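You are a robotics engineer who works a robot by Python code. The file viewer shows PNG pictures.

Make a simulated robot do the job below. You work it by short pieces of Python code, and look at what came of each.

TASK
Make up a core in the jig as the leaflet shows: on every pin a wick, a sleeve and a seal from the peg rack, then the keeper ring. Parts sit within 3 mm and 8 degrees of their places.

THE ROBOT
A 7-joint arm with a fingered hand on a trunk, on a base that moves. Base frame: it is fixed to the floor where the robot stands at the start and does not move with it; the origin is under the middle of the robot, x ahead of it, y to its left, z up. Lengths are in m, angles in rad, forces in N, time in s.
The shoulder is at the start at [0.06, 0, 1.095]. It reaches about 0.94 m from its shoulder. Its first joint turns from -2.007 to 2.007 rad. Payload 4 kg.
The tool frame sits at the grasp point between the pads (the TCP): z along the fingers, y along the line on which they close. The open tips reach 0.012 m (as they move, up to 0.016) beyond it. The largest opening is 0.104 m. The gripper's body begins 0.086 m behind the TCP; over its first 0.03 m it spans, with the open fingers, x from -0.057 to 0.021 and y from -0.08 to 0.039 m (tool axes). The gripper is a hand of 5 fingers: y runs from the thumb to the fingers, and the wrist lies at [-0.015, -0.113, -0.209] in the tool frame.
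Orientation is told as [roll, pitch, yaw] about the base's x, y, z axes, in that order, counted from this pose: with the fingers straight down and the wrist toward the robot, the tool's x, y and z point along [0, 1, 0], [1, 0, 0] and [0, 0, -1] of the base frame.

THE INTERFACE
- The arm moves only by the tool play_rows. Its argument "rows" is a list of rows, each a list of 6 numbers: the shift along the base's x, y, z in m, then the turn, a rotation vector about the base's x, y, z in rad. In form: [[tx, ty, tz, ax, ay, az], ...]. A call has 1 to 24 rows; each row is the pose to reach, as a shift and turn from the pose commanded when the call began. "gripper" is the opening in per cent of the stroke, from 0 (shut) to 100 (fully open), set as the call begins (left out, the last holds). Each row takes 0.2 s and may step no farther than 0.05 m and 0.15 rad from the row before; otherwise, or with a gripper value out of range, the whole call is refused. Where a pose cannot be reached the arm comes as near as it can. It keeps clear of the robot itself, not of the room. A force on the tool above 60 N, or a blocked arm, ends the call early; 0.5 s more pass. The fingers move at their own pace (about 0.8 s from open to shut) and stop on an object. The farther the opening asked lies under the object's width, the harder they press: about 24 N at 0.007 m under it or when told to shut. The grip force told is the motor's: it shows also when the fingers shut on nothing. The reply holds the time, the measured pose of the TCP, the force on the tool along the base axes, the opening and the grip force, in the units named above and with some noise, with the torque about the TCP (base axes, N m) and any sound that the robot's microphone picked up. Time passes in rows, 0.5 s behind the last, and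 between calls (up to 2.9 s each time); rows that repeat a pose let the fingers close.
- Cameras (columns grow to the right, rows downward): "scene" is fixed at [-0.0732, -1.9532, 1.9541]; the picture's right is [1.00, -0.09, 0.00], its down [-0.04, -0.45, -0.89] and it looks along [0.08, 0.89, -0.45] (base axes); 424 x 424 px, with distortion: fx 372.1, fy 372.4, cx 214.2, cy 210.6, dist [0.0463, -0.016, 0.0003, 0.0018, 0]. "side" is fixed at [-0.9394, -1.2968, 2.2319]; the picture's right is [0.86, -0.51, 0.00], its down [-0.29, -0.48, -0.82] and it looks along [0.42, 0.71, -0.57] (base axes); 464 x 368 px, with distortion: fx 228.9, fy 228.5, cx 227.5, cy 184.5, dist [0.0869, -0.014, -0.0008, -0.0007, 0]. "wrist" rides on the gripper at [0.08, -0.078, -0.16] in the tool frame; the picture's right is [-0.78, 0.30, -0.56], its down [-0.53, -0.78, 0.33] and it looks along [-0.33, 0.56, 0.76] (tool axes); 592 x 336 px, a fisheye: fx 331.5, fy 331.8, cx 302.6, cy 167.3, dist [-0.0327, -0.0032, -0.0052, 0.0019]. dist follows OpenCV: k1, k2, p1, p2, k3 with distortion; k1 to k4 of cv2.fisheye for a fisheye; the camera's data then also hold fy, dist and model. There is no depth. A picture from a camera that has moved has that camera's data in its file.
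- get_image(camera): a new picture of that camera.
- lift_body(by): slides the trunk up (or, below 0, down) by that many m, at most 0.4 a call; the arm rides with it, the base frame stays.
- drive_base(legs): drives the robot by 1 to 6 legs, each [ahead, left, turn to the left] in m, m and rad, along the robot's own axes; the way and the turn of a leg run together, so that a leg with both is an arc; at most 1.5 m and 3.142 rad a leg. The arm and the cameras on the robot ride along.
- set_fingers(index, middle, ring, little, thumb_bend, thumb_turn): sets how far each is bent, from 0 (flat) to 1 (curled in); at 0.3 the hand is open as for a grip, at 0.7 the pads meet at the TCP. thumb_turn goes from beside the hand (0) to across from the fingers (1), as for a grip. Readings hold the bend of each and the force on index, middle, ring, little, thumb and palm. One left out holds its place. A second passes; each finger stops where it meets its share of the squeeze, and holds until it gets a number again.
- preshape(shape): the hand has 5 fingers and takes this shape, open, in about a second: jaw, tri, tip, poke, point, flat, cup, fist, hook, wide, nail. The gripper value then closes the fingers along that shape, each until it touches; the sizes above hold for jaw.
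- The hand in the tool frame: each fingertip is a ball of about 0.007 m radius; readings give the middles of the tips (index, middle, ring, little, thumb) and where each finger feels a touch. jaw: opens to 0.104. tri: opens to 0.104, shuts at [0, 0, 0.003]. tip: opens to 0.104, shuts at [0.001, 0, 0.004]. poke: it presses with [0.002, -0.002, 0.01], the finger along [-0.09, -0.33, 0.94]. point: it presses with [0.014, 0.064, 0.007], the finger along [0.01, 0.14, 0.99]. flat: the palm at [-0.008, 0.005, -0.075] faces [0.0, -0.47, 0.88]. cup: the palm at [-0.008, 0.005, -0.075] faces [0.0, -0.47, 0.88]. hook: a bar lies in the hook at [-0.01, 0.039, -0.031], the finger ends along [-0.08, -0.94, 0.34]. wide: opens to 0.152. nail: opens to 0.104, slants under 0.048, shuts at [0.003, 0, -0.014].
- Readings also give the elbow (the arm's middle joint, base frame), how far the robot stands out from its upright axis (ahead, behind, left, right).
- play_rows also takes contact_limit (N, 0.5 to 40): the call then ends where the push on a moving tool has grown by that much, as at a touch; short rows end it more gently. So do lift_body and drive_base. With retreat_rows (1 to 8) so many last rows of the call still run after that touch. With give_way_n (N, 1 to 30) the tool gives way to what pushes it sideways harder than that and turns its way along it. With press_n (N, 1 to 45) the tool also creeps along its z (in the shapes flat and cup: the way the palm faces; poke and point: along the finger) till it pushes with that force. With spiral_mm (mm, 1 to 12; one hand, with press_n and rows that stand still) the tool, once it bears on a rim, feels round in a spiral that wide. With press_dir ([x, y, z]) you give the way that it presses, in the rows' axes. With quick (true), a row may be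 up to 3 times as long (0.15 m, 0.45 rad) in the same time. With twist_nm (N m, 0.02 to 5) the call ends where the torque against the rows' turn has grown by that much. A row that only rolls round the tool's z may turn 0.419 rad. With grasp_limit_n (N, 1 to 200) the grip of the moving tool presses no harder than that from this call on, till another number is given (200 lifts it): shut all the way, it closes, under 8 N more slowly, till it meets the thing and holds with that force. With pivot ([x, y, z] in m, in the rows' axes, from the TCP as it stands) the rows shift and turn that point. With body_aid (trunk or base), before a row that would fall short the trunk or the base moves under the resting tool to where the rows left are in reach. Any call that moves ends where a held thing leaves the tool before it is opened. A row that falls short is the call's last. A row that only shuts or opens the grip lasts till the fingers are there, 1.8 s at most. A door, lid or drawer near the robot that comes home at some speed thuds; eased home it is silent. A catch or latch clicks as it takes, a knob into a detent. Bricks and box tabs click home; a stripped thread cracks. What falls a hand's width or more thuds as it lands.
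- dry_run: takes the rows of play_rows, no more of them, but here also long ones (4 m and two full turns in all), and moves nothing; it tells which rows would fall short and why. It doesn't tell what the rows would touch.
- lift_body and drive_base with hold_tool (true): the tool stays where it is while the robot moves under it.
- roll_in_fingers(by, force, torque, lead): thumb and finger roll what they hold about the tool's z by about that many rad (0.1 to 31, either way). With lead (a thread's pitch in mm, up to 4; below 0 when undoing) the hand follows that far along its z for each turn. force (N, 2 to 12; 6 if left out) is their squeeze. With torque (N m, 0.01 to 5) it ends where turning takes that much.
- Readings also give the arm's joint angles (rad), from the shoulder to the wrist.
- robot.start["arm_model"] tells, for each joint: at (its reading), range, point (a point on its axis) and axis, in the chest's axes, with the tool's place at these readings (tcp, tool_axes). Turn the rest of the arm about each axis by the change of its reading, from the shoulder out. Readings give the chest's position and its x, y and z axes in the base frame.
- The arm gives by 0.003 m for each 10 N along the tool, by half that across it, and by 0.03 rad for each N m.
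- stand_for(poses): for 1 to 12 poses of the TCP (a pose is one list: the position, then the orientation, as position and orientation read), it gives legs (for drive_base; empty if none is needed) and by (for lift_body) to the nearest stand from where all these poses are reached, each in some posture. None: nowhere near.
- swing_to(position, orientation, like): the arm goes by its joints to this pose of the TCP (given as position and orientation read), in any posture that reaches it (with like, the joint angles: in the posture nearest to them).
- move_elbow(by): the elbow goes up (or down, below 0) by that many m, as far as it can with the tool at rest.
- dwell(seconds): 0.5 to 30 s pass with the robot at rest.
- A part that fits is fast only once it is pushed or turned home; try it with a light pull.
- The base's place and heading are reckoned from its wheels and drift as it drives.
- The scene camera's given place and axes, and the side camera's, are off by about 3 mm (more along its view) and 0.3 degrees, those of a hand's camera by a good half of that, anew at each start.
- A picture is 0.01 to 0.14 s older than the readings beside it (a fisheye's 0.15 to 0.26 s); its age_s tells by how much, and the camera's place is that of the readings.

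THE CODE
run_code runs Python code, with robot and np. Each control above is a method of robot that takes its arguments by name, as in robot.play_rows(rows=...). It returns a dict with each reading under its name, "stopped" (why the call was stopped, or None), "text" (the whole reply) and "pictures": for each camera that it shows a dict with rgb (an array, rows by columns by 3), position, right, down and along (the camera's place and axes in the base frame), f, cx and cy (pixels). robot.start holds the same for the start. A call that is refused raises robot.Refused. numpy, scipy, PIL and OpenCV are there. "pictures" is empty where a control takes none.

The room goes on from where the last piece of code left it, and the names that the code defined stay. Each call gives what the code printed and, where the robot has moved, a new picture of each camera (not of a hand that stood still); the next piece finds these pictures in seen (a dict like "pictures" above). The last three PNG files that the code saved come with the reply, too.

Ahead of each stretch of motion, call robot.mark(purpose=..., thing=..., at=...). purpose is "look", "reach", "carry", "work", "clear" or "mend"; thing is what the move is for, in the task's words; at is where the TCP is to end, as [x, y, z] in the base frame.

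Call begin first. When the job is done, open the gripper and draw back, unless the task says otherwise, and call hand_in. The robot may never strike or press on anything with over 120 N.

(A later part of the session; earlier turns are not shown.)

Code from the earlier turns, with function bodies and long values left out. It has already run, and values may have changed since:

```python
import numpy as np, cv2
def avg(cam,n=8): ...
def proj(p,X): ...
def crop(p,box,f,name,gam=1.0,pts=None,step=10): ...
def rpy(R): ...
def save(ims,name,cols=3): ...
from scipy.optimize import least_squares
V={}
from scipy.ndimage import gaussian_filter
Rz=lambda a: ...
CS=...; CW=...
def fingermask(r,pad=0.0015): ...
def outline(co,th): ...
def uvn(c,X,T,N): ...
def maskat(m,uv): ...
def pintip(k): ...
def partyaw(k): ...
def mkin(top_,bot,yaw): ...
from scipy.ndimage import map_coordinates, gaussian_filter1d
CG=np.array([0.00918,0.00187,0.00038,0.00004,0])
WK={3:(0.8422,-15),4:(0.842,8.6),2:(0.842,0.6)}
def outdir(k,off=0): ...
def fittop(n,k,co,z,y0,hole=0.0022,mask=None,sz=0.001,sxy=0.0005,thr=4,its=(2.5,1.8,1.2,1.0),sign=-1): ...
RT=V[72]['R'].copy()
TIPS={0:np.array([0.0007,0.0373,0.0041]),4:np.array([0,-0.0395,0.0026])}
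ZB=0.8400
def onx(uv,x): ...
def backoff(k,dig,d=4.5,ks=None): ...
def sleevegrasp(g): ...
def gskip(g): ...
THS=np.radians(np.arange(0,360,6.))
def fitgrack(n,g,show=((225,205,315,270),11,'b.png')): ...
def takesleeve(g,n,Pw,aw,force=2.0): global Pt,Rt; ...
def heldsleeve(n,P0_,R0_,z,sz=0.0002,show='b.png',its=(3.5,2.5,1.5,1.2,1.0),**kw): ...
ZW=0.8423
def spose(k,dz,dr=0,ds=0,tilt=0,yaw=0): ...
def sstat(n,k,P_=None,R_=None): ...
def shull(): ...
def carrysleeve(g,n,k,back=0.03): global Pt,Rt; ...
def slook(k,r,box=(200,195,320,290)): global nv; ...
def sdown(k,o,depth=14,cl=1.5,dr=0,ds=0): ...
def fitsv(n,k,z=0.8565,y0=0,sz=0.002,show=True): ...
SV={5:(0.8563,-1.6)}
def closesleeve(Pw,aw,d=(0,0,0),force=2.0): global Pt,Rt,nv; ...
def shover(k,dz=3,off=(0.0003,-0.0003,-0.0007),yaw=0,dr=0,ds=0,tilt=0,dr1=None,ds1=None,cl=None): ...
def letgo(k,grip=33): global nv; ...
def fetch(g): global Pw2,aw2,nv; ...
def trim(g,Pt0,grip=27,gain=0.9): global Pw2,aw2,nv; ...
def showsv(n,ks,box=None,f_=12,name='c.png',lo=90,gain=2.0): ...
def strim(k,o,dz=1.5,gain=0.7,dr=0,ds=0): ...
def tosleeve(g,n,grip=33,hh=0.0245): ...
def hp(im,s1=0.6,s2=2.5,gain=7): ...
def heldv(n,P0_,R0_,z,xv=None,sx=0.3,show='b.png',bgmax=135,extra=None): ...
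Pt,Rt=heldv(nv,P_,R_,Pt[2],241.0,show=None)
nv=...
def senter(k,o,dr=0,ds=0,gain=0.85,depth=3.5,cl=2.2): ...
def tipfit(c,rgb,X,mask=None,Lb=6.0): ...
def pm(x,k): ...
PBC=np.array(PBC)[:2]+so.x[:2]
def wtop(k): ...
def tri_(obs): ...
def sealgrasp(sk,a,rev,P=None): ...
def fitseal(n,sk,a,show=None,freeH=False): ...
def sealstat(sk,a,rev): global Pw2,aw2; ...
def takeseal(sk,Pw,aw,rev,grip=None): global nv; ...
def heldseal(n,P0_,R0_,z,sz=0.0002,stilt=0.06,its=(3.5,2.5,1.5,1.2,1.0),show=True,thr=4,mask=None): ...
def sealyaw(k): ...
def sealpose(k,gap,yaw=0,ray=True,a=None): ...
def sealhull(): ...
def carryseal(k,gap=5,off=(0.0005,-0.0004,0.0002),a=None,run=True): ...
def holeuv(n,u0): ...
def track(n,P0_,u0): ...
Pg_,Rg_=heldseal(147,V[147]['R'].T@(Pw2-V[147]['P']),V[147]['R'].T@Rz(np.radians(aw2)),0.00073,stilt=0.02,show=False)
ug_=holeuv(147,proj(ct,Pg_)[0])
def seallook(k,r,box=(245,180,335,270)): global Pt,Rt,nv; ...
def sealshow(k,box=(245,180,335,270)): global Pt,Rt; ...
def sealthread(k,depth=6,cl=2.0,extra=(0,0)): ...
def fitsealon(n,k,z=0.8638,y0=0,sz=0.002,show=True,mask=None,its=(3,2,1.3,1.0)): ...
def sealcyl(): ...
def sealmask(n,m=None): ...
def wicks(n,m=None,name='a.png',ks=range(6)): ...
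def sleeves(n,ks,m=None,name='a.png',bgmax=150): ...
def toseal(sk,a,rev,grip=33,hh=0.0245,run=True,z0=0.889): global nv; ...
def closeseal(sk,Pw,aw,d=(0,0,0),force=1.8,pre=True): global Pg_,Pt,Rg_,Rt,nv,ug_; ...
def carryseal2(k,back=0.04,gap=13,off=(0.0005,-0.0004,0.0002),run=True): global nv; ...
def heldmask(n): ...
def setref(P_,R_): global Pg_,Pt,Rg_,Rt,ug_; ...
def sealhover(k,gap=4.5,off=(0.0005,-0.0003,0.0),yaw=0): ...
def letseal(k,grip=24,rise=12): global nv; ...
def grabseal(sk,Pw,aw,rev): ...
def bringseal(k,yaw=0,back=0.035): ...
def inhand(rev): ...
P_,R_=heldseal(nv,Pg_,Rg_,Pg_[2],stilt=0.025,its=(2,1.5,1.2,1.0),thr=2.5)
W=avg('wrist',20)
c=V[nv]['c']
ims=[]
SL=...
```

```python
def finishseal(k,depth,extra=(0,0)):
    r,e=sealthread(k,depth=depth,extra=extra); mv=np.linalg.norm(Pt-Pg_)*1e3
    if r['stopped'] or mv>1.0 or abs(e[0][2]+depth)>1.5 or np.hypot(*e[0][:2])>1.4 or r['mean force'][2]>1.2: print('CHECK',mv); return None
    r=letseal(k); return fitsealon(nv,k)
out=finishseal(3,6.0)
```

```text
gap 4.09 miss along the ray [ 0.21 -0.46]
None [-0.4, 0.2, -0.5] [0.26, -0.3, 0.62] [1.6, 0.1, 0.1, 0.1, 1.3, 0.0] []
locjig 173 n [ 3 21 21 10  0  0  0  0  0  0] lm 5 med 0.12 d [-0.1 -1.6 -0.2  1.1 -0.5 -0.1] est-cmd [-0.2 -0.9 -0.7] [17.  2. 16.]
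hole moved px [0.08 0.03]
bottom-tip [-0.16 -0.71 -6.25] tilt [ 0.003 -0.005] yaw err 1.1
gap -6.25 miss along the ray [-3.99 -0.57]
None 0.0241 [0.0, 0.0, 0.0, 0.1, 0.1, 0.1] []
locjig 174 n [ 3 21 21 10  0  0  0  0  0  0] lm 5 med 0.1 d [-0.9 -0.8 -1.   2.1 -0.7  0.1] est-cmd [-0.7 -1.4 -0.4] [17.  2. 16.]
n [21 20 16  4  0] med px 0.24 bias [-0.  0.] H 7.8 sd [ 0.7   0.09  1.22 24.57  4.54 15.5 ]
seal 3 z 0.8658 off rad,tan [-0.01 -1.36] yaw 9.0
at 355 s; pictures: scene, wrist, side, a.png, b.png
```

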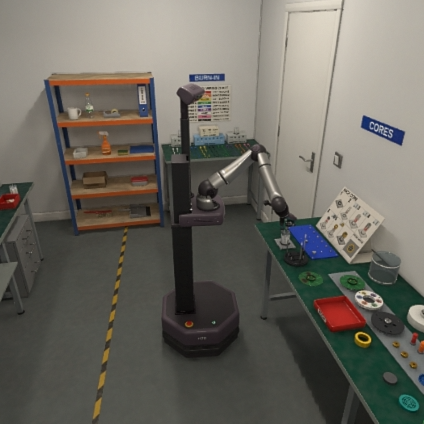

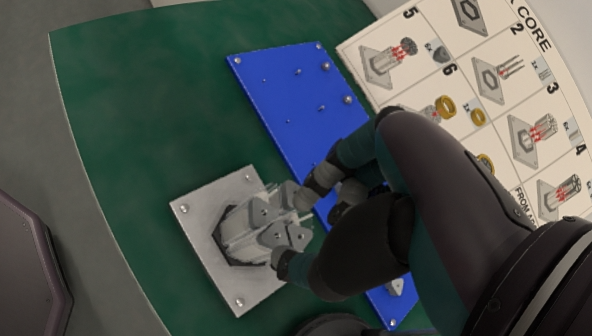

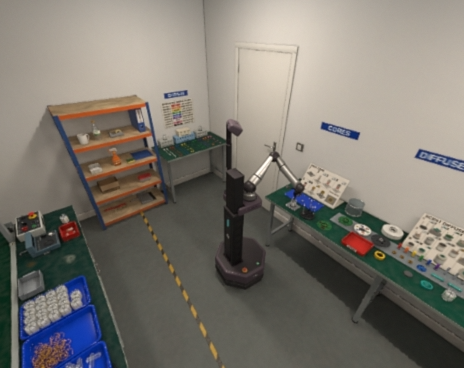

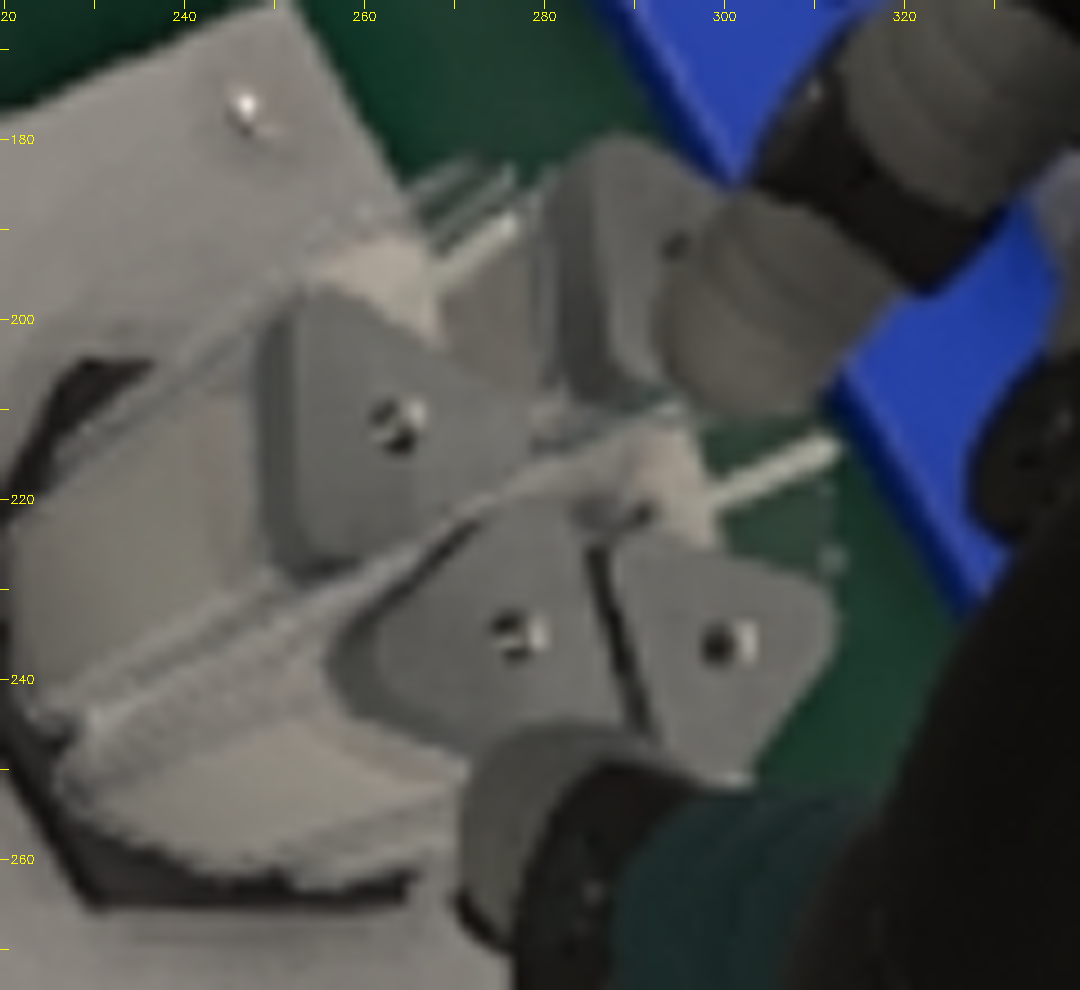

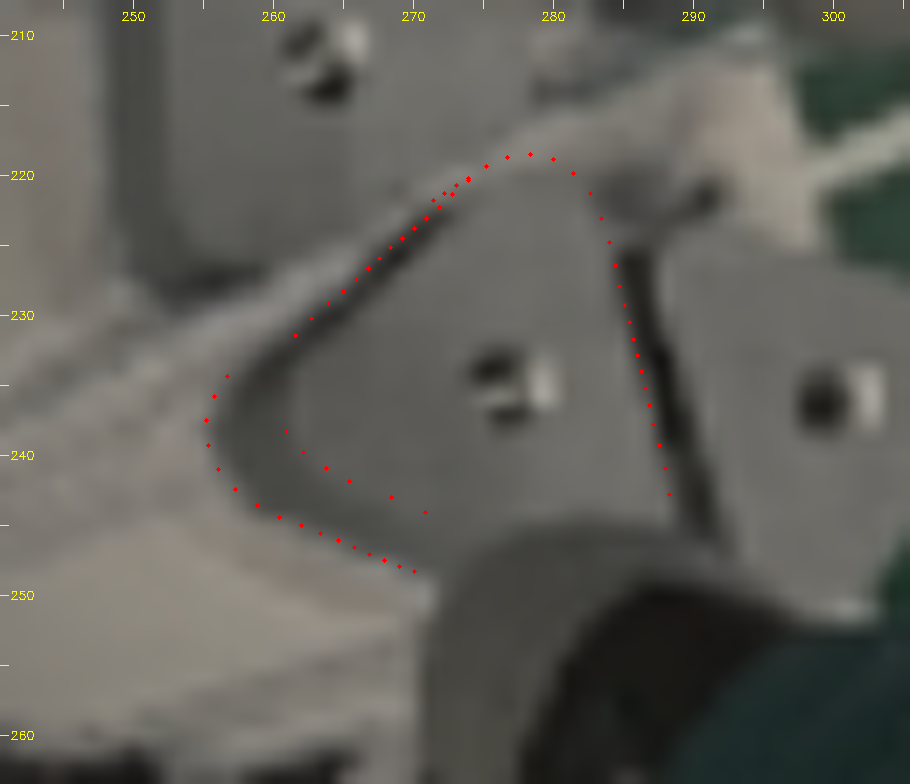

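```python
W=avg('wrist',20); V[nv]['W']=W; V[nv]['c']['rgb']=W['rgb']; c=V[nv]['c']
def sealviz(n,k,ys=(0,4,8),z=0.8639,off=(0,0),name='a.png',ret=False):
    c=V[n]['c']; X=np.r_[pintip(k)[:2],z]+1e-3*(off[0]*outdir(k)+off[1]*outdir(k,90)); u=proj(c,X)[0].astype(int); box=(u[0]-24,u[1]-20,u[0]+19,u[1]+20); im=np.clip((V[n]['W']['rgb'].astype(float)-45)*2.6,0,255).astype(np.uint8)
    ims=[crop(im,box,14,None,pts=np.vstack([proj(c,outline(CS*0.985,THS)[0]@Rz(np.radians(sealyaw(k)+y)).T+X),proj(c,X)])) for y in ys]
    if ret: return ims
    save(ims,name,cols=3)
def sealtop(n,k,z=0.8639,y0=0,sz=0.001,m=None,thr=2.0,quiet=False):
    c=V[n]['c']; rgb=V[n]['W']['rgb']; m=fingermask(V[n]['r'],0.001) if m is None else m; p,t,n3=outline(CS*0.985,np.radians(np.arange(0,360,4.))); X0=np.r_[pintip(k)[:2]-0.0002*outdir(k)[:2],z]
    best=None
    for ys in (y0-4,y0,y0+4):
        x=np.array([0,0,0,np.radians(ys)]); mod=lambda x:p@Rz(np.radians(sealyaw(k))+x[3]).T+X0+x[:3]; g=gaussian_filter(rgb.astype(float).mean(2),0.5)
        for Ls in (2.0,1.5,1.2,1.0):
            R_=Rz(np.radians(sealyaw(k))+x[3]); uv,nn=uvn(c,mod(x),t@R_.T,n3@R_.T)
            # first change from the flat top's own brightness, going outward
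            ts=np.arange(-3.0,3.01,0.1); pr=map_coordinates(g,[uv[:,1,None]+ts*nn[:,1,None],uv[:,0,None]+ts*nn[:,0,None]],order=3,mode='nearest'); gr=np.abs(np.gradient(pr,0.1,axis=1)); e=np.zeros(len(uv)); st=np.zeros(len(uv))
            for i in range(len(uv)):
                pk=[j for j in range(1,len(ts)-1) if gr[i,j]>=gr[i,j-1] and gr[i,j]>gr[i,j+1] and gr[i,j]>max(thr,0.3*gr[i].max()) and abs(ts[j])<=Ls]
                if pk: e[i]=ts[pk[0]]; st[i]=gr[i,pk[0]]
            E=uv+e[:,None]*nn; ok=(st>0)&(maskat(m,uv)==0)&(maskat(m,uv+nn)==0); wt=np.clip(st/10,0.35,1)
            if ok.sum()<15: break
            f=lambda x:np.r_[((((proj(c,mod(x))-E)*nn).sum(1))*wt)[ok]/0.2,x[:2]/0.0004,x[2]/sz]
            so=least_squares(f,x,x_scale=[1e-3]*3+[.02],loss='cauchy'); x=so.x
        else:
            sc=(np.abs(so.fun[:ok.sum()]*0.2/wt[ok])<0.4).sum()
            if best is None or sc>best[0]: best=(sc,x.copy(),proj(c,mod(x))[ok],np.degrees(np.sqrt(np.linalg.inv(so.jac.T@so.jac)[3,3])),ok.sum())
    if best is None: print('seal',k,'hidden'); return None
    sc,x,pts,sd,no=best; d=X0+x[:3]-np.r_[pintip(k)[:2],0]
    if not quiet: print('seal',k,'z',round(d[2],4),'rad,tan',np.round([d@outdir(k)*1e3,d@outdir(k,90)*1e3],2),'yaw',round(np.degrees(x[3]),1),'+-',round(sd,1),'inl',sc,'/',no)
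    return d[2],np.degrees(x[3]),pts
def allseals(n,ks=None,name='a.png',m=None):
    o={k:sealtop(n,k,m=m) for k in (ks or SL)}; pts=np.vstack([v[2] for v in o.values() if v]); box=tuple(int(x) for x in np.r_[pts.min(0)-8,pts.max(0)+8]); im=np.clip((V[n]['W']['rgb'].astype(float)-40)*2.2,0,255).astype(np.uint8)
    if name: save([crop(im,box,11,None),crop(im,box,11,None,pts=pts)],name,cols=2)
    return o
o_=allseals(nv,[0,2,3,4]); sealviz(nv,3,name='b.png')
for n_,ks in((153,[2]),(160,[2,4]),(167,[0,2]),(171,[0,2,4])): print(n_); allseals(n_,ks,name=None)
```

```text
seal 0 z 0.8643 rad,tan [0.02 0.43] yaw 2.0 +- 0.9 inl 39 / 43
seal 2 z 0.8645 rad,tan [-0.05 -0.11] yaw -1.5 +- 0.5 inl 63 / 78
seal 3 z 0.8647 rad,tan [-0.02 -0.26] yaw 11.0 +- 0.5 inl 54 / 63
seal 4 z 0.8642 rad,tan [-0.12 -0.08] yaw 15.5 +- 0.5 inl 57 / 64
153
seal 2 z 0.863 rad,tan [-0.65  0.53] yaw -0.4 +- 0.6 inl 53 / 68
160
seal 2 z 0.8654 rad,tan [0.08 0.38] yaw 0.2 +- 0.5 inl 67 / 85
seal 4 z 0.8639 rad,tan [-0.2  -0.03] yaw -0.3 +- 0.5 inl 59 / 77
167
seal 0 z 0.8642 rad,tan [-0.01  0.36] yaw 1.7 +- 0.4 inl 64 / 74
seal 2 z 0.865 rad,tan [ 0.18 -0.15] yaw 0.5 +- 0.5 inl 62 / 81
171
seal 0 z 0.8646 rad,tan [-0.28  0.52] yaw 2.8 +- 0.6 inl 37 / 41
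seal 2 z 0.8653 rad,tan [0.21 0.08] yaw 0.7 +- 0.5 inl 55 / 83
seal 4 z 0.8668 rad,tan [-1.3  -1.35] yaw 14.4 +- 0.5 inl 65 / 75
at 355 s; pictures: a.png, b.png
```

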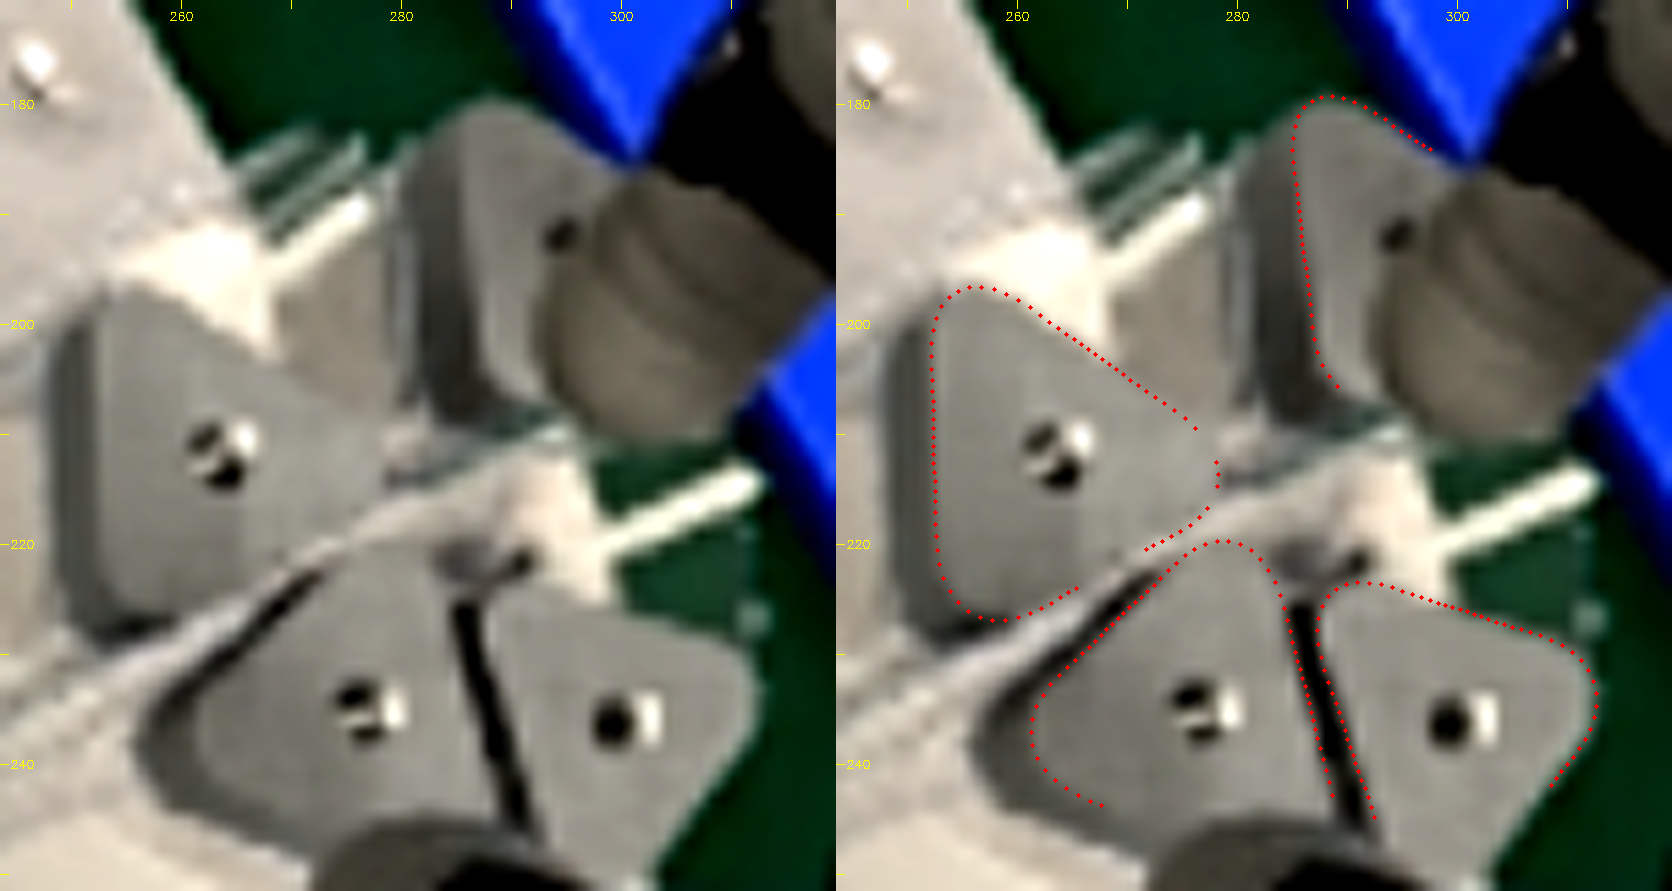

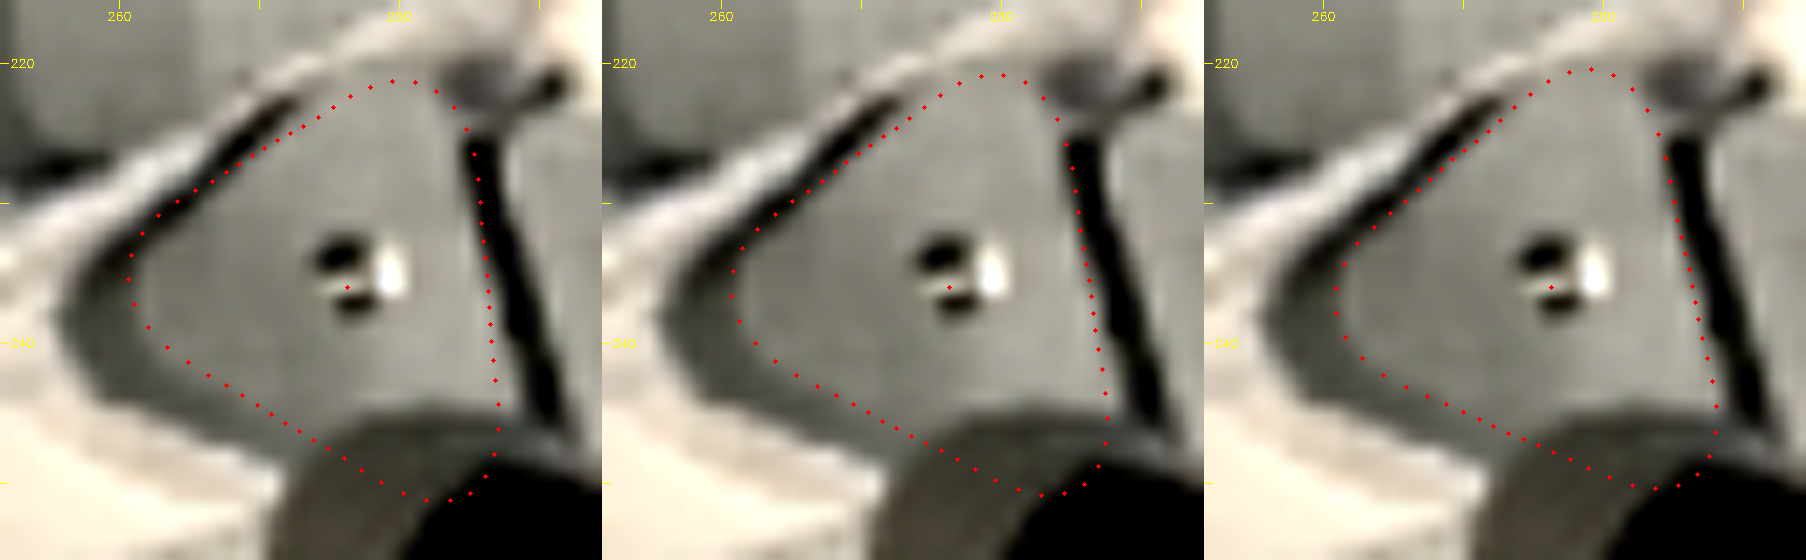

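```python
ims=[]
for n_ in (160,161,164,165,166,167,171,172,173,174):
    c=V[n_]['c']; u=proj(c,np.r_[PBC,0.858])[0].astype(int)
    if not(30<u[0]<560 and 30<u[1]<335): continue
    m=fingermask(V[n_]['r'],0.001)
    if n_ in(164,165,166,171,172,173): m[203:248,268:317]=1
    print(n_,round(V[n_]['r']['time_s'],1)); o=sealtop(n_,4,y0=7,m=m)
    im=np.clip((V[n_]['W']['rgb'].astype(float)-30)*1.6,0,255).astype(np.uint8); y0=min(u[1]-45,245); ims.append(crop(im,(u[0]-50,y0,u[0]+50,y0+90),6,None,pts=o[2] if o else None))
save(ims,'a.png',cols=3)
```

```text
160 324.3
seal 4 z 0.8639 rad,tan [-0.2  -0.03] yaw -0.2 +- 0.5 inl 59 / 77
164 333.6
seal 4 z 0.865 rad,tan [-0.21 -0.42] yaw -1.2 +- 0.6 inl 47 / 59
165 335.4
seal 4 z 0.8637 rad,tan [ 0.37 -0.16] yaw 0.3 +- 0.9 inl 28 / 34
166 337.4
seal 4 z 0.8639 rad,tan [ 0.07 -0.09] yaw 0.9 +- 1.4 inl 24 / 26
167 341.0
seal 4 z 0.8639 rad,tan [-0.06 -0.1 ] yaw 13.4 +- 0.8 inl 32 / 35
171 348.6
seal 4 z 0.8638 rad,tan [-0.08 -0.22] yaw 16.8 +- 0.6 inl 57 / 72
172 350.7
seal 4 hidden
173 352.7
seal 4 hidden
174 355.3
seal 4 z 0.8642 rad,tan [-0.13 -0.08] yaw 15.3 +- 0.5 inl 56 / 64
at 355 s; pictures: a.png
```

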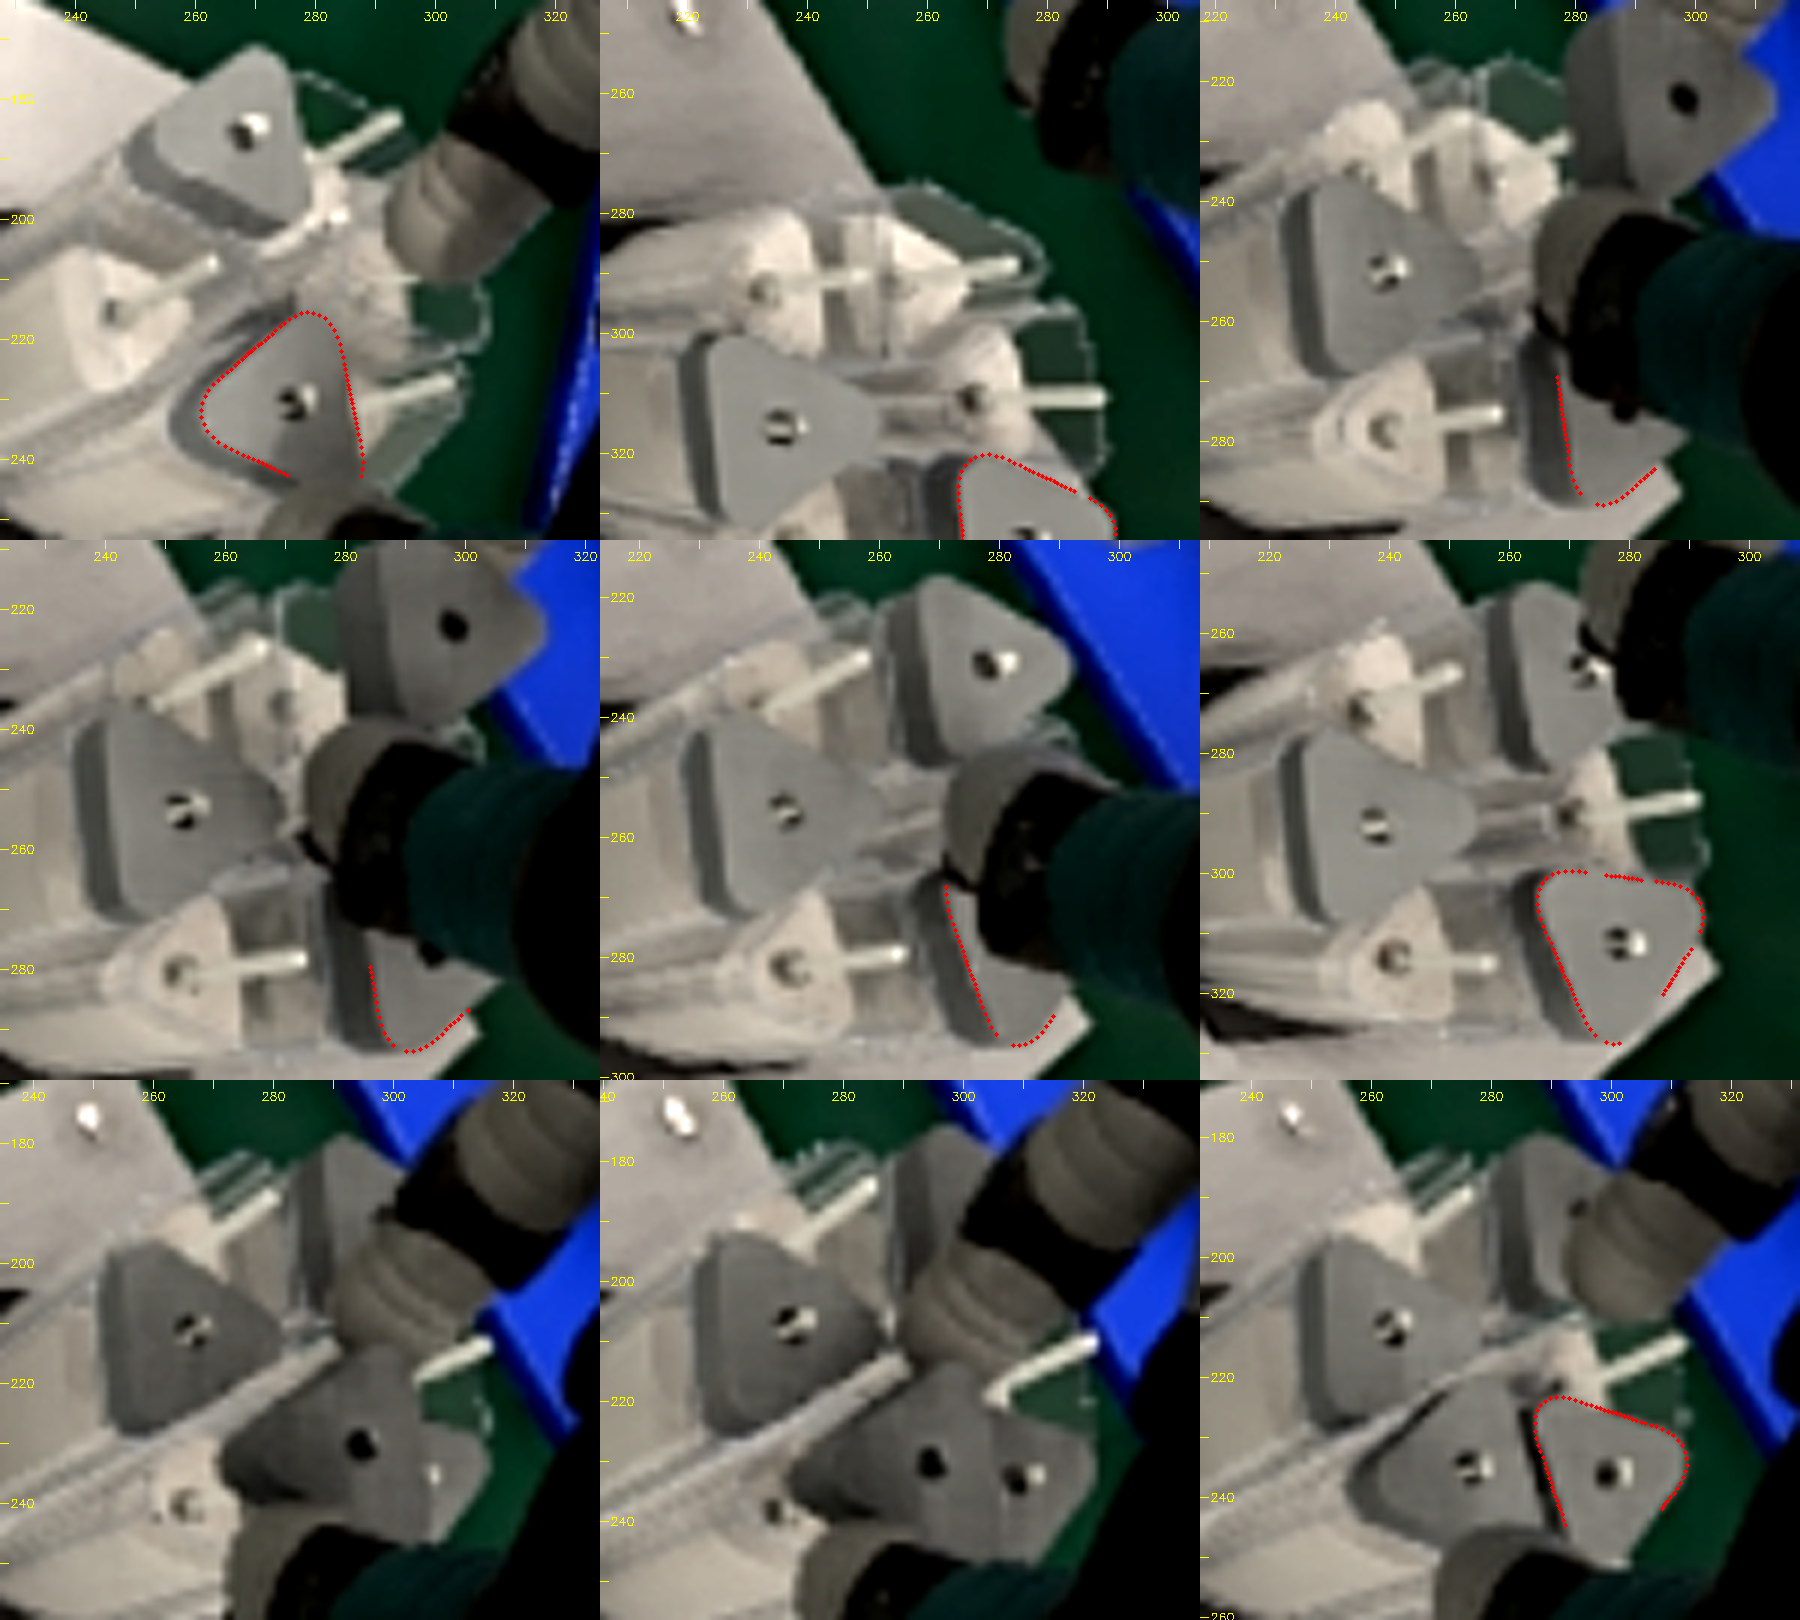

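```python
def sideviz(n,ks,wy=None,sy=None,box=None,f_=10,name='a.png',gain=6):
    c=V[n]['c']; rgb=V[n]['W']['rgb']; pw=[];ps=[]
    for k in ks:
        for z in (ZW,0.797): pw.append(proj(c,outline(CW,THS[::2])[0]@Rz(np.radians(partyaw(k)+(wy or {}).get(k,0))).T+np.r_[wtop(k)[:2],z]))
        for z in (0.8563,0.797): ps.append(proj(c,outline(CG*1.04,THS[::2])[0]@Rz(np.radians(partyaw(k)+(sy or {}).get(k,0))).T+np.r_[wtop(k)[:2]+0.0002*outdir(k)[:2],z]))
    pw,ps=np.vstack(pw),np.vstack(ps)
    if box is None: box=tuple(int(x) for x in np.r_[ps.min(0)-6,ps.max(0)+6])
    im=np.clip((rgb.astype(float)-60)*2.0,0,255).astype(np.uint8); b_=crop(im,box,f_,None,pts=ps)
    for u,v in pw: cv2.circle(b_,(int(round((u-box[0]+.5)*f_-.5)),int(round((v-box[1]+.5)*f_-.5))),2,(0,0,255),-1)
    save([crop(im,box,f_,None),crop(hp(rgb,gain=gain),box,f_,None),b_],name,cols=2)
sideviz(nv,[2,3],box=(215,190,305,270))
```

```text
at 355 s; pictures: a.png
```

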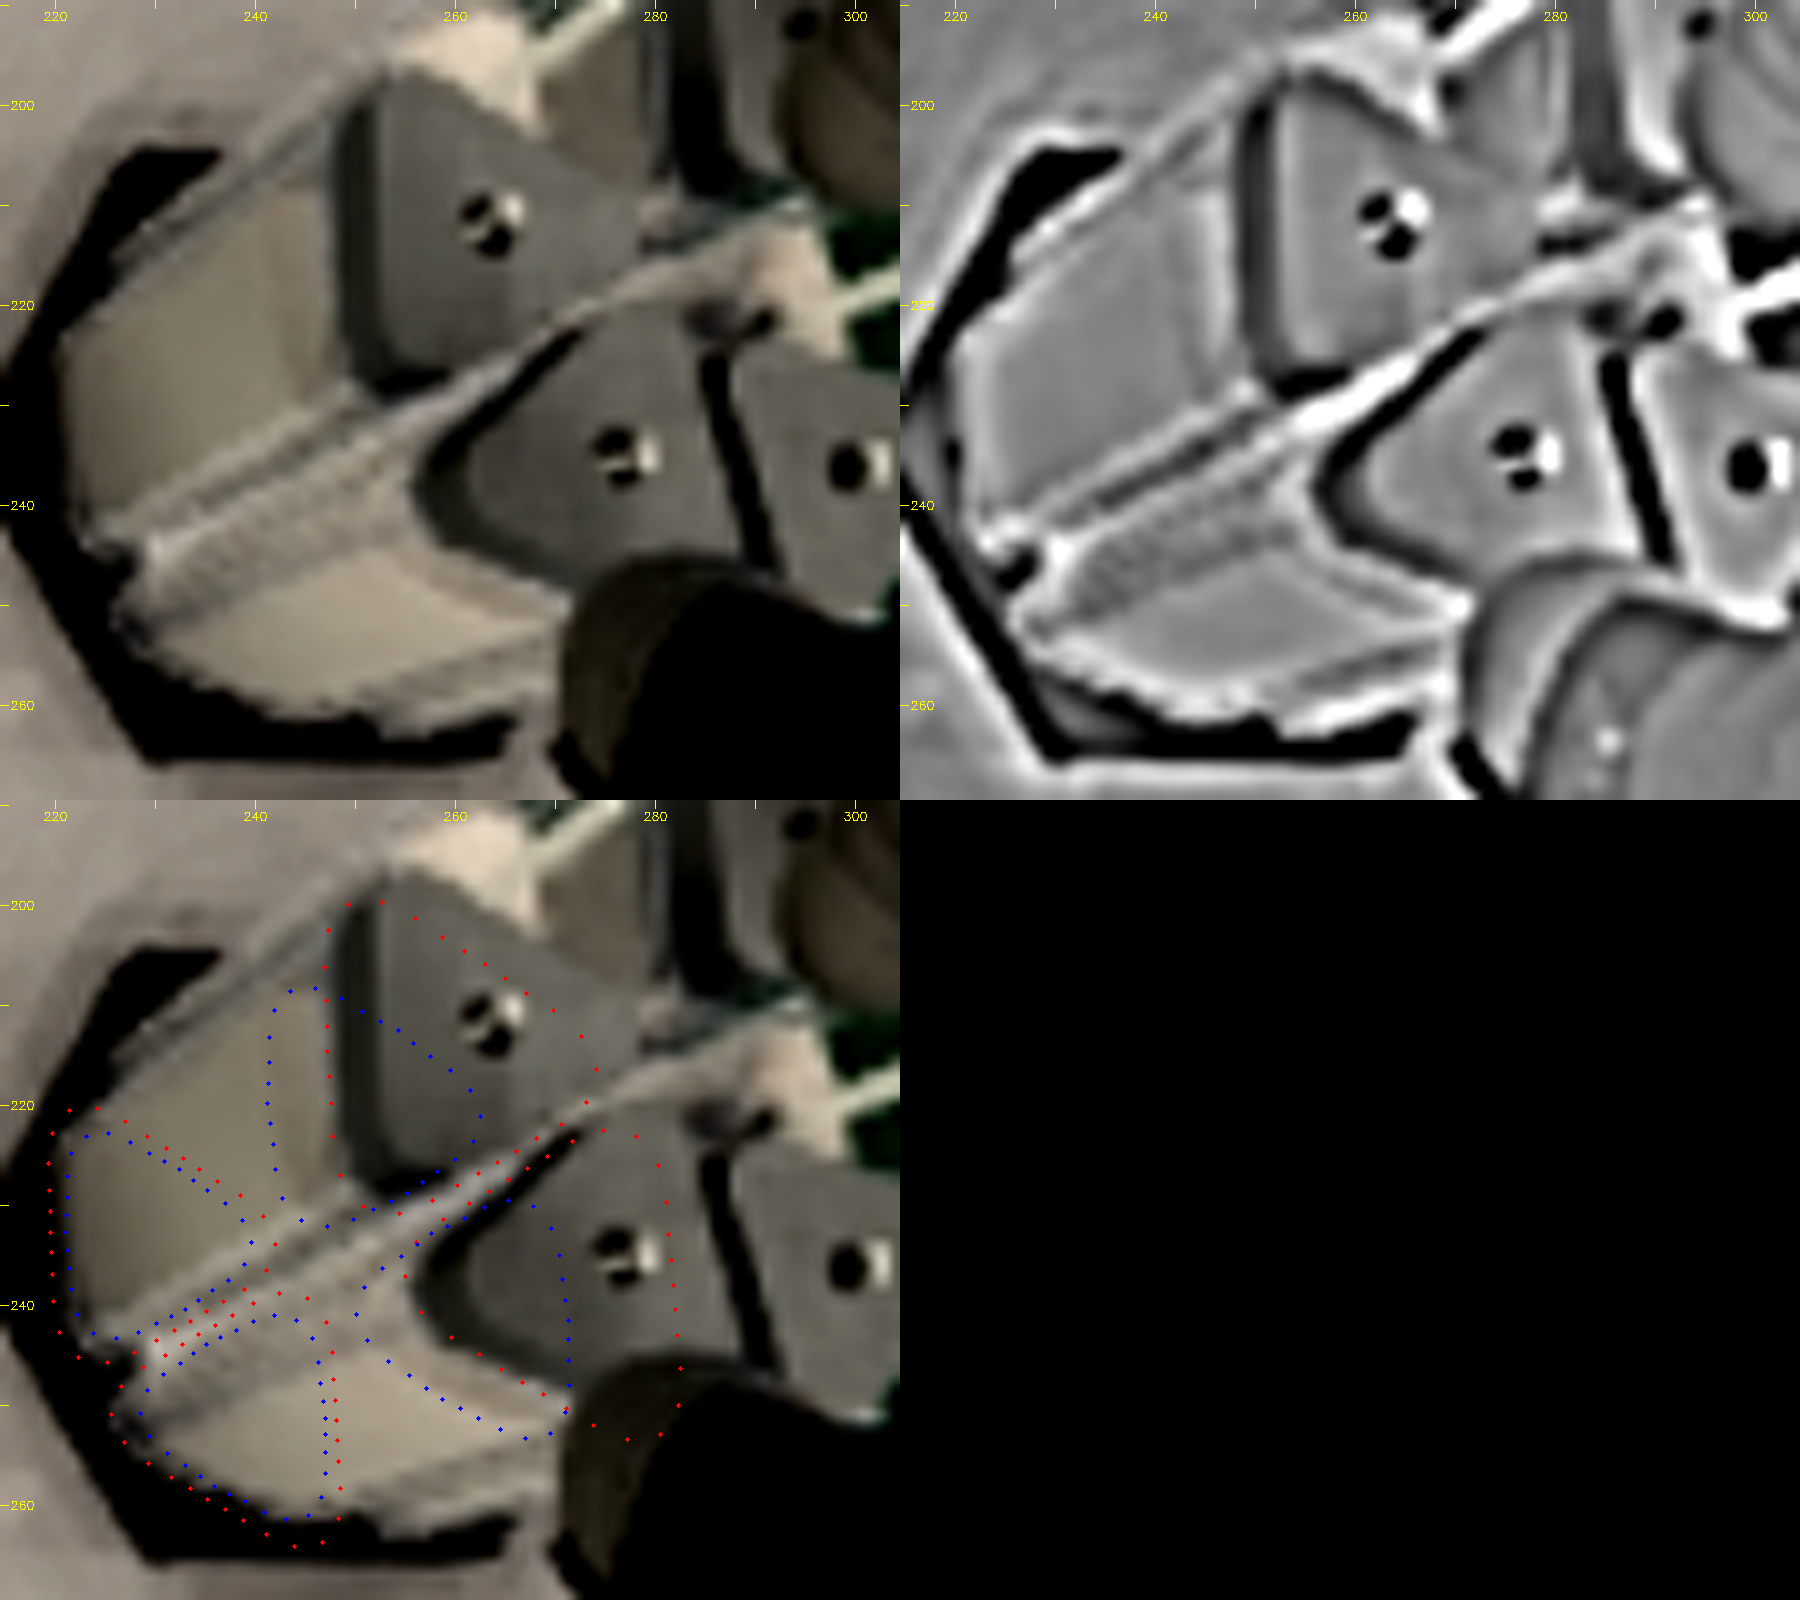

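```python
print(V[nv]['r']['text'])
from PIL import Image
Image.fromarray(V[nv]['W']['rgb'].astype(np.uint8)).resize((1184,672),Image.BICUBIC).save('b.png')
o=allseals(nv,[0,2,3,4])
```

```text
time_s: 355.3
position: [0.4895, -0.143, 0.8897]
orientation: [0.043, -0.021, 0.705]
ft_force: [-0.6, 0.0, 0.0]
torque: [-0.01, 0.05, 0.02]
opening: 0.0241
finger_force: 0.1
shape: tip
bend: [0.6, 0.93, 0.95, 0.96, 0.61, 1.0]
finger forces: [0.0, 0.0, 0.0, 0.1, 0.1, 0.1]
fingertips: [[0.0008, 0.0188, 0.0047], [-0.009, -0.0036, -0.0477], [-0.0255, -0.0069, -0.0564], [-0.0374, -0.0083, -0.0614], [0.0, -0.0206, 0.0024]]
joint angles: [-0.169, 0.981, -1.054, 1.833, -1.536, -1.41, 0.895]
elbow: [0.3467, 0.0479, 1.2866]
joints allow a turn about the tool's z of: [1.396, -4.887]
trunk travel left (down, up): [-0.671, 0.319]
robot x, y, heading: [0.0017, -0.0054, -0.003]
stands out: [0.549, 0.276, 0.276, 0.292]
chest position: [0.0014, -0.0004, 1.0908]
chest axes: [[1.0, 0.0, -0.0017], [0.0, 1.0, -0.0003], [0.0017, 0.0003, 1.0]]
seal 0 z 0.8643 rad,tan [0.02 0.43] yaw 2.0 +- 0.9 inl 39 / 43
seal 2 z 0.8645 rad,tan [-0.05 -0.11] yaw -1.5 +- 0.5 inl 63 / 78
seal 3 z 0.8647 rad,tan [-0.02 -0.26] yaw 11.0 +- 0.5 inl 54 / 63
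seal 4 z 0.8642 rad,tan [-0.12 -0.08] yaw 15.5 +- 0.5 inl 57 / 64
at 355 s; pictures: b.png, a.png
```

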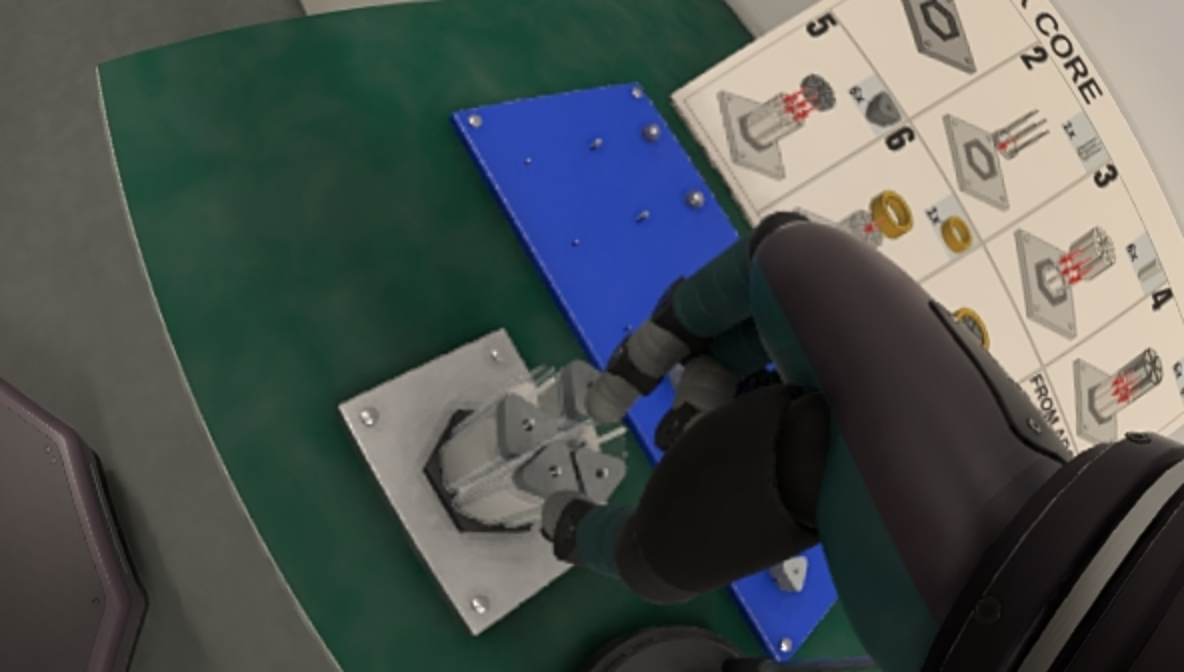

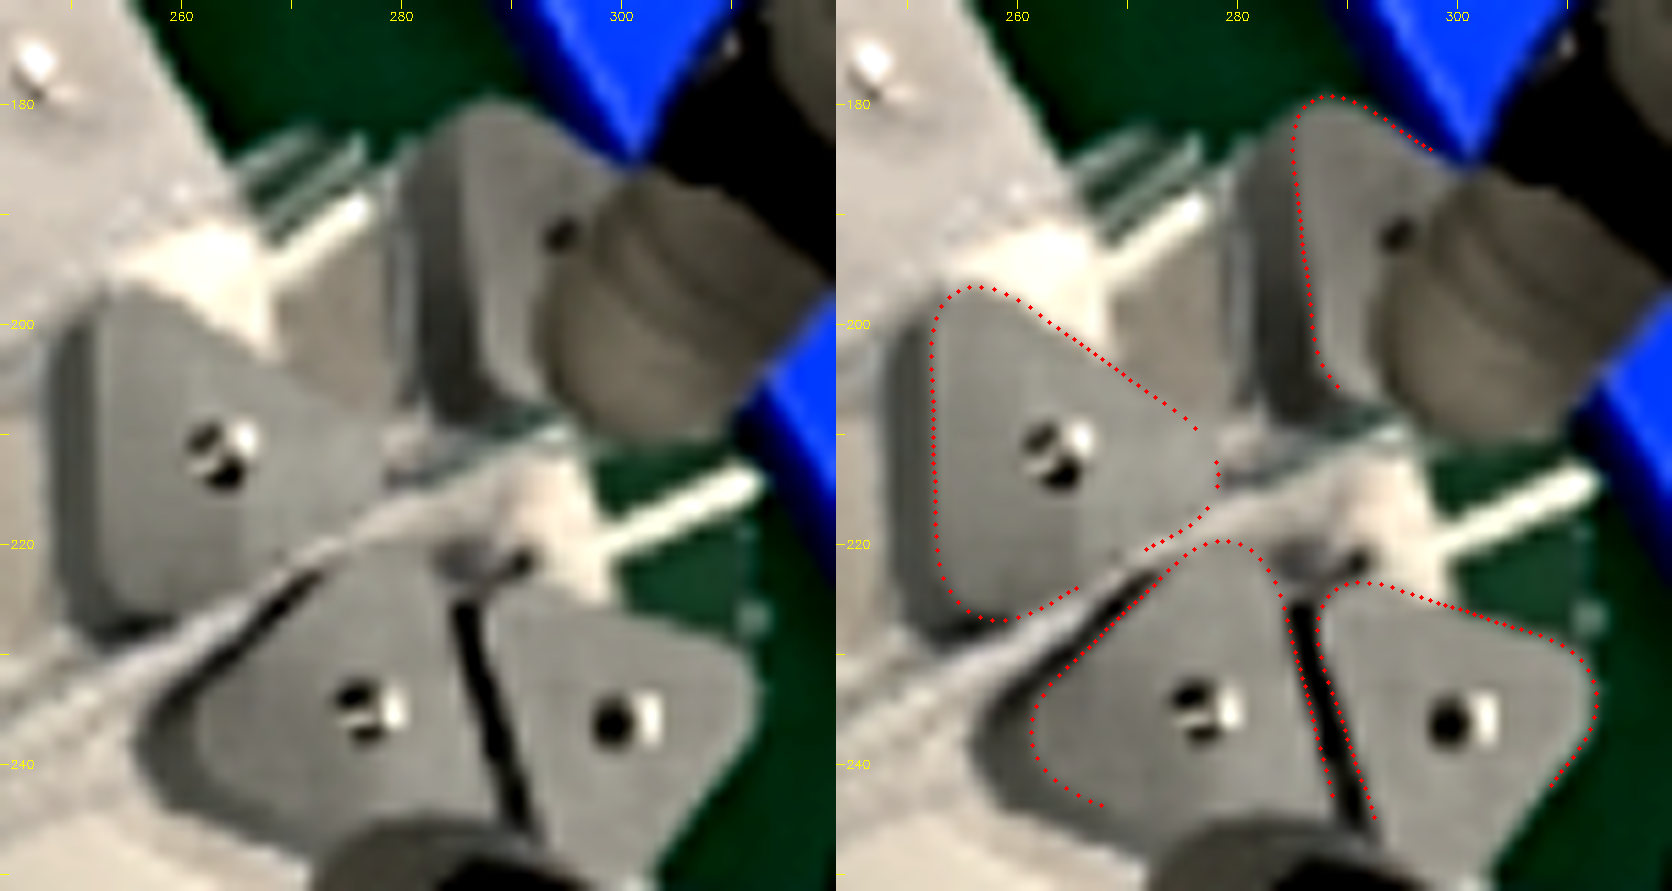

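```python
print(TIPS,rpy(RT),ZB,CG,WK,SV)
for n in sorted(V):
    r_=V[n].get('r')
    if r_ and r_.get('shape')=='tip' and r_['opening']>0.04: print(n,r_['opening'],r_['fingertips'][0],r_['fingertips'][4],end=' | ')
print()
for n in range(160,175):
    r_=V[n].get('r'); print(n,r_['opening'],r_['fingertips'][0],r_['fingertips'][4],r_['finger forces'])
print([k for k in V[nv]['r']])
```

```text
{0: array([0.    , 0.0372, 0.0039]), 4: array([ 0.    , -0.0383,  0.0028])} [-0.0208 -0.0329  0.6532] 0.84 [0.0092 0.0019 0.0004 0.     0.    ] {3: (0.8423, 3.9), 4: (0.8423, -0.8), 2: (0.8423, np.float64(1.602979843358535)), 0: (0.8423, np.float64(-2.178044766049842)), 5: (0.8423, 4.6), 1: (0.8423, 1.5)} {5: (0.8563, -1.6), 4: (0.8562, 0.2), 0: (0.8562, 0.0), 3: (0.8565, 0.0), 1: (0.8563, 0.0), 2: (0.8563, 0.0)}
19 0.0475 [0.0, 0.0319, 0.0038] [0.0, -0.031, 0.0031] | 72 0.0596 [0.0013, 0.0371, 0.0041] [0.0, -0.0398, 0.0024] | 
160 0.0227 [0.0006, 0.0189, 0.0038] [-0.0006, -0.0201, 0.0033] [0.0, 0.0, 0.0, 0.0, 0.0, 0.1]
161 0.0284 [-0.0001, 0.0217, 0.0039] [0.0, -0.0238, 0.0033] [0.0, 0.0, 0.0, 0.0, 0.1, 0.0]
162 0.033 [-0.0002, 0.0236, 0.0034] [0.0, -0.0238, 0.0033] [0.1, 0.0, 0.0, 0.0, 0.3, 0.0]
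163 0.0166 [-0.0002, 0.0144, 0.0034] [-0.0002, -0.0157, 0.0027] [2.4, 0.1, 0.1, 0.1, 2.6, 0.1]
164 0.0169 [-0.0002, 0.0144, 0.0034] [-0.0002, -0.0157, 0.0027] [1.8, 0.0, 0.0, 0.0, 1.7, 0.0]
165 0.0169 [-0.0002, 0.0144, 0.0034] [-0.0002, -0.0157, 0.0027] [1.8, 0.0, 0.1, 0.0, 1.9, 0.0]
166 0.0169 [-0.0002, 0.0144, 0.0034] [-0.0002, -0.0157, 0.0027] [1.6, 0.1, 0.1, 0.1, 1.9, 0.0]
167 0.0257 [0.0008, 0.0189, 0.0035] [-0.0001, -0.0199, 0.0028] [0.0, 0.0, 0.0, 0.0, 0.0, 0.0]
168 0.0317 [0.0002, 0.0231, 0.0041] [-0.0002, -0.0233, 0.003] [0.0, 0.2, 0.1, 0.0, 0.0, 0.1]
169 0.0317 [0.0002, 0.0231, 0.0041] [-0.0002, -0.0233, 0.003] [0.1, 0.1, 0.0, 0.0, 0.1, 0.1]
170 0.0174 [-0.0002, 0.0134, 0.0036] [0.0002, -0.0185, 0.0035] [1.4, 0.1, 0.0, 0.0, 1.4, 0.1]
171 0.0163 [-0.0002, 0.0134, 0.0036] [0.0002, -0.0185, 0.0035] [1.4, 0.1, 0.0, 0.1, 1.4, 0.0]
172 0.0163 [-0.0002, 0.0134, 0.0036] [0.0002, -0.0185, 0.0035] [1.5, 0.1, 0.0, 0.0, 1.3, 0.0]
173 0.0163 [-0.0002, 0.0134, 0.0036] [0.0002, -0.0185, 0.0035] [1.6, 0.1, 0.1, 0.1, 1.3, 0.0]
174 0.0241 [0.0008, 0.0188, 0.0047] [0.0, -0.0206, 0.0024] [0.0, 0.0, 0.0, 0.1, 0.1, 0.1]
['stopped', 'text', 'time_s', 'position', 'orientation', 'ft_force', 'torque', 'opening', 'finger_force', 'shape', 'bend', 'finger forces', 'fingertips', 'joint angles', 'elbow', "joints allow a turn about the tool's z of", 'trunk travel left (down, up)', 'robot x, y, heading', 'stands out', 'chest position', 'chest axes', 'pictures']
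at 355 s; pictures: none, as the robot has not moved
```

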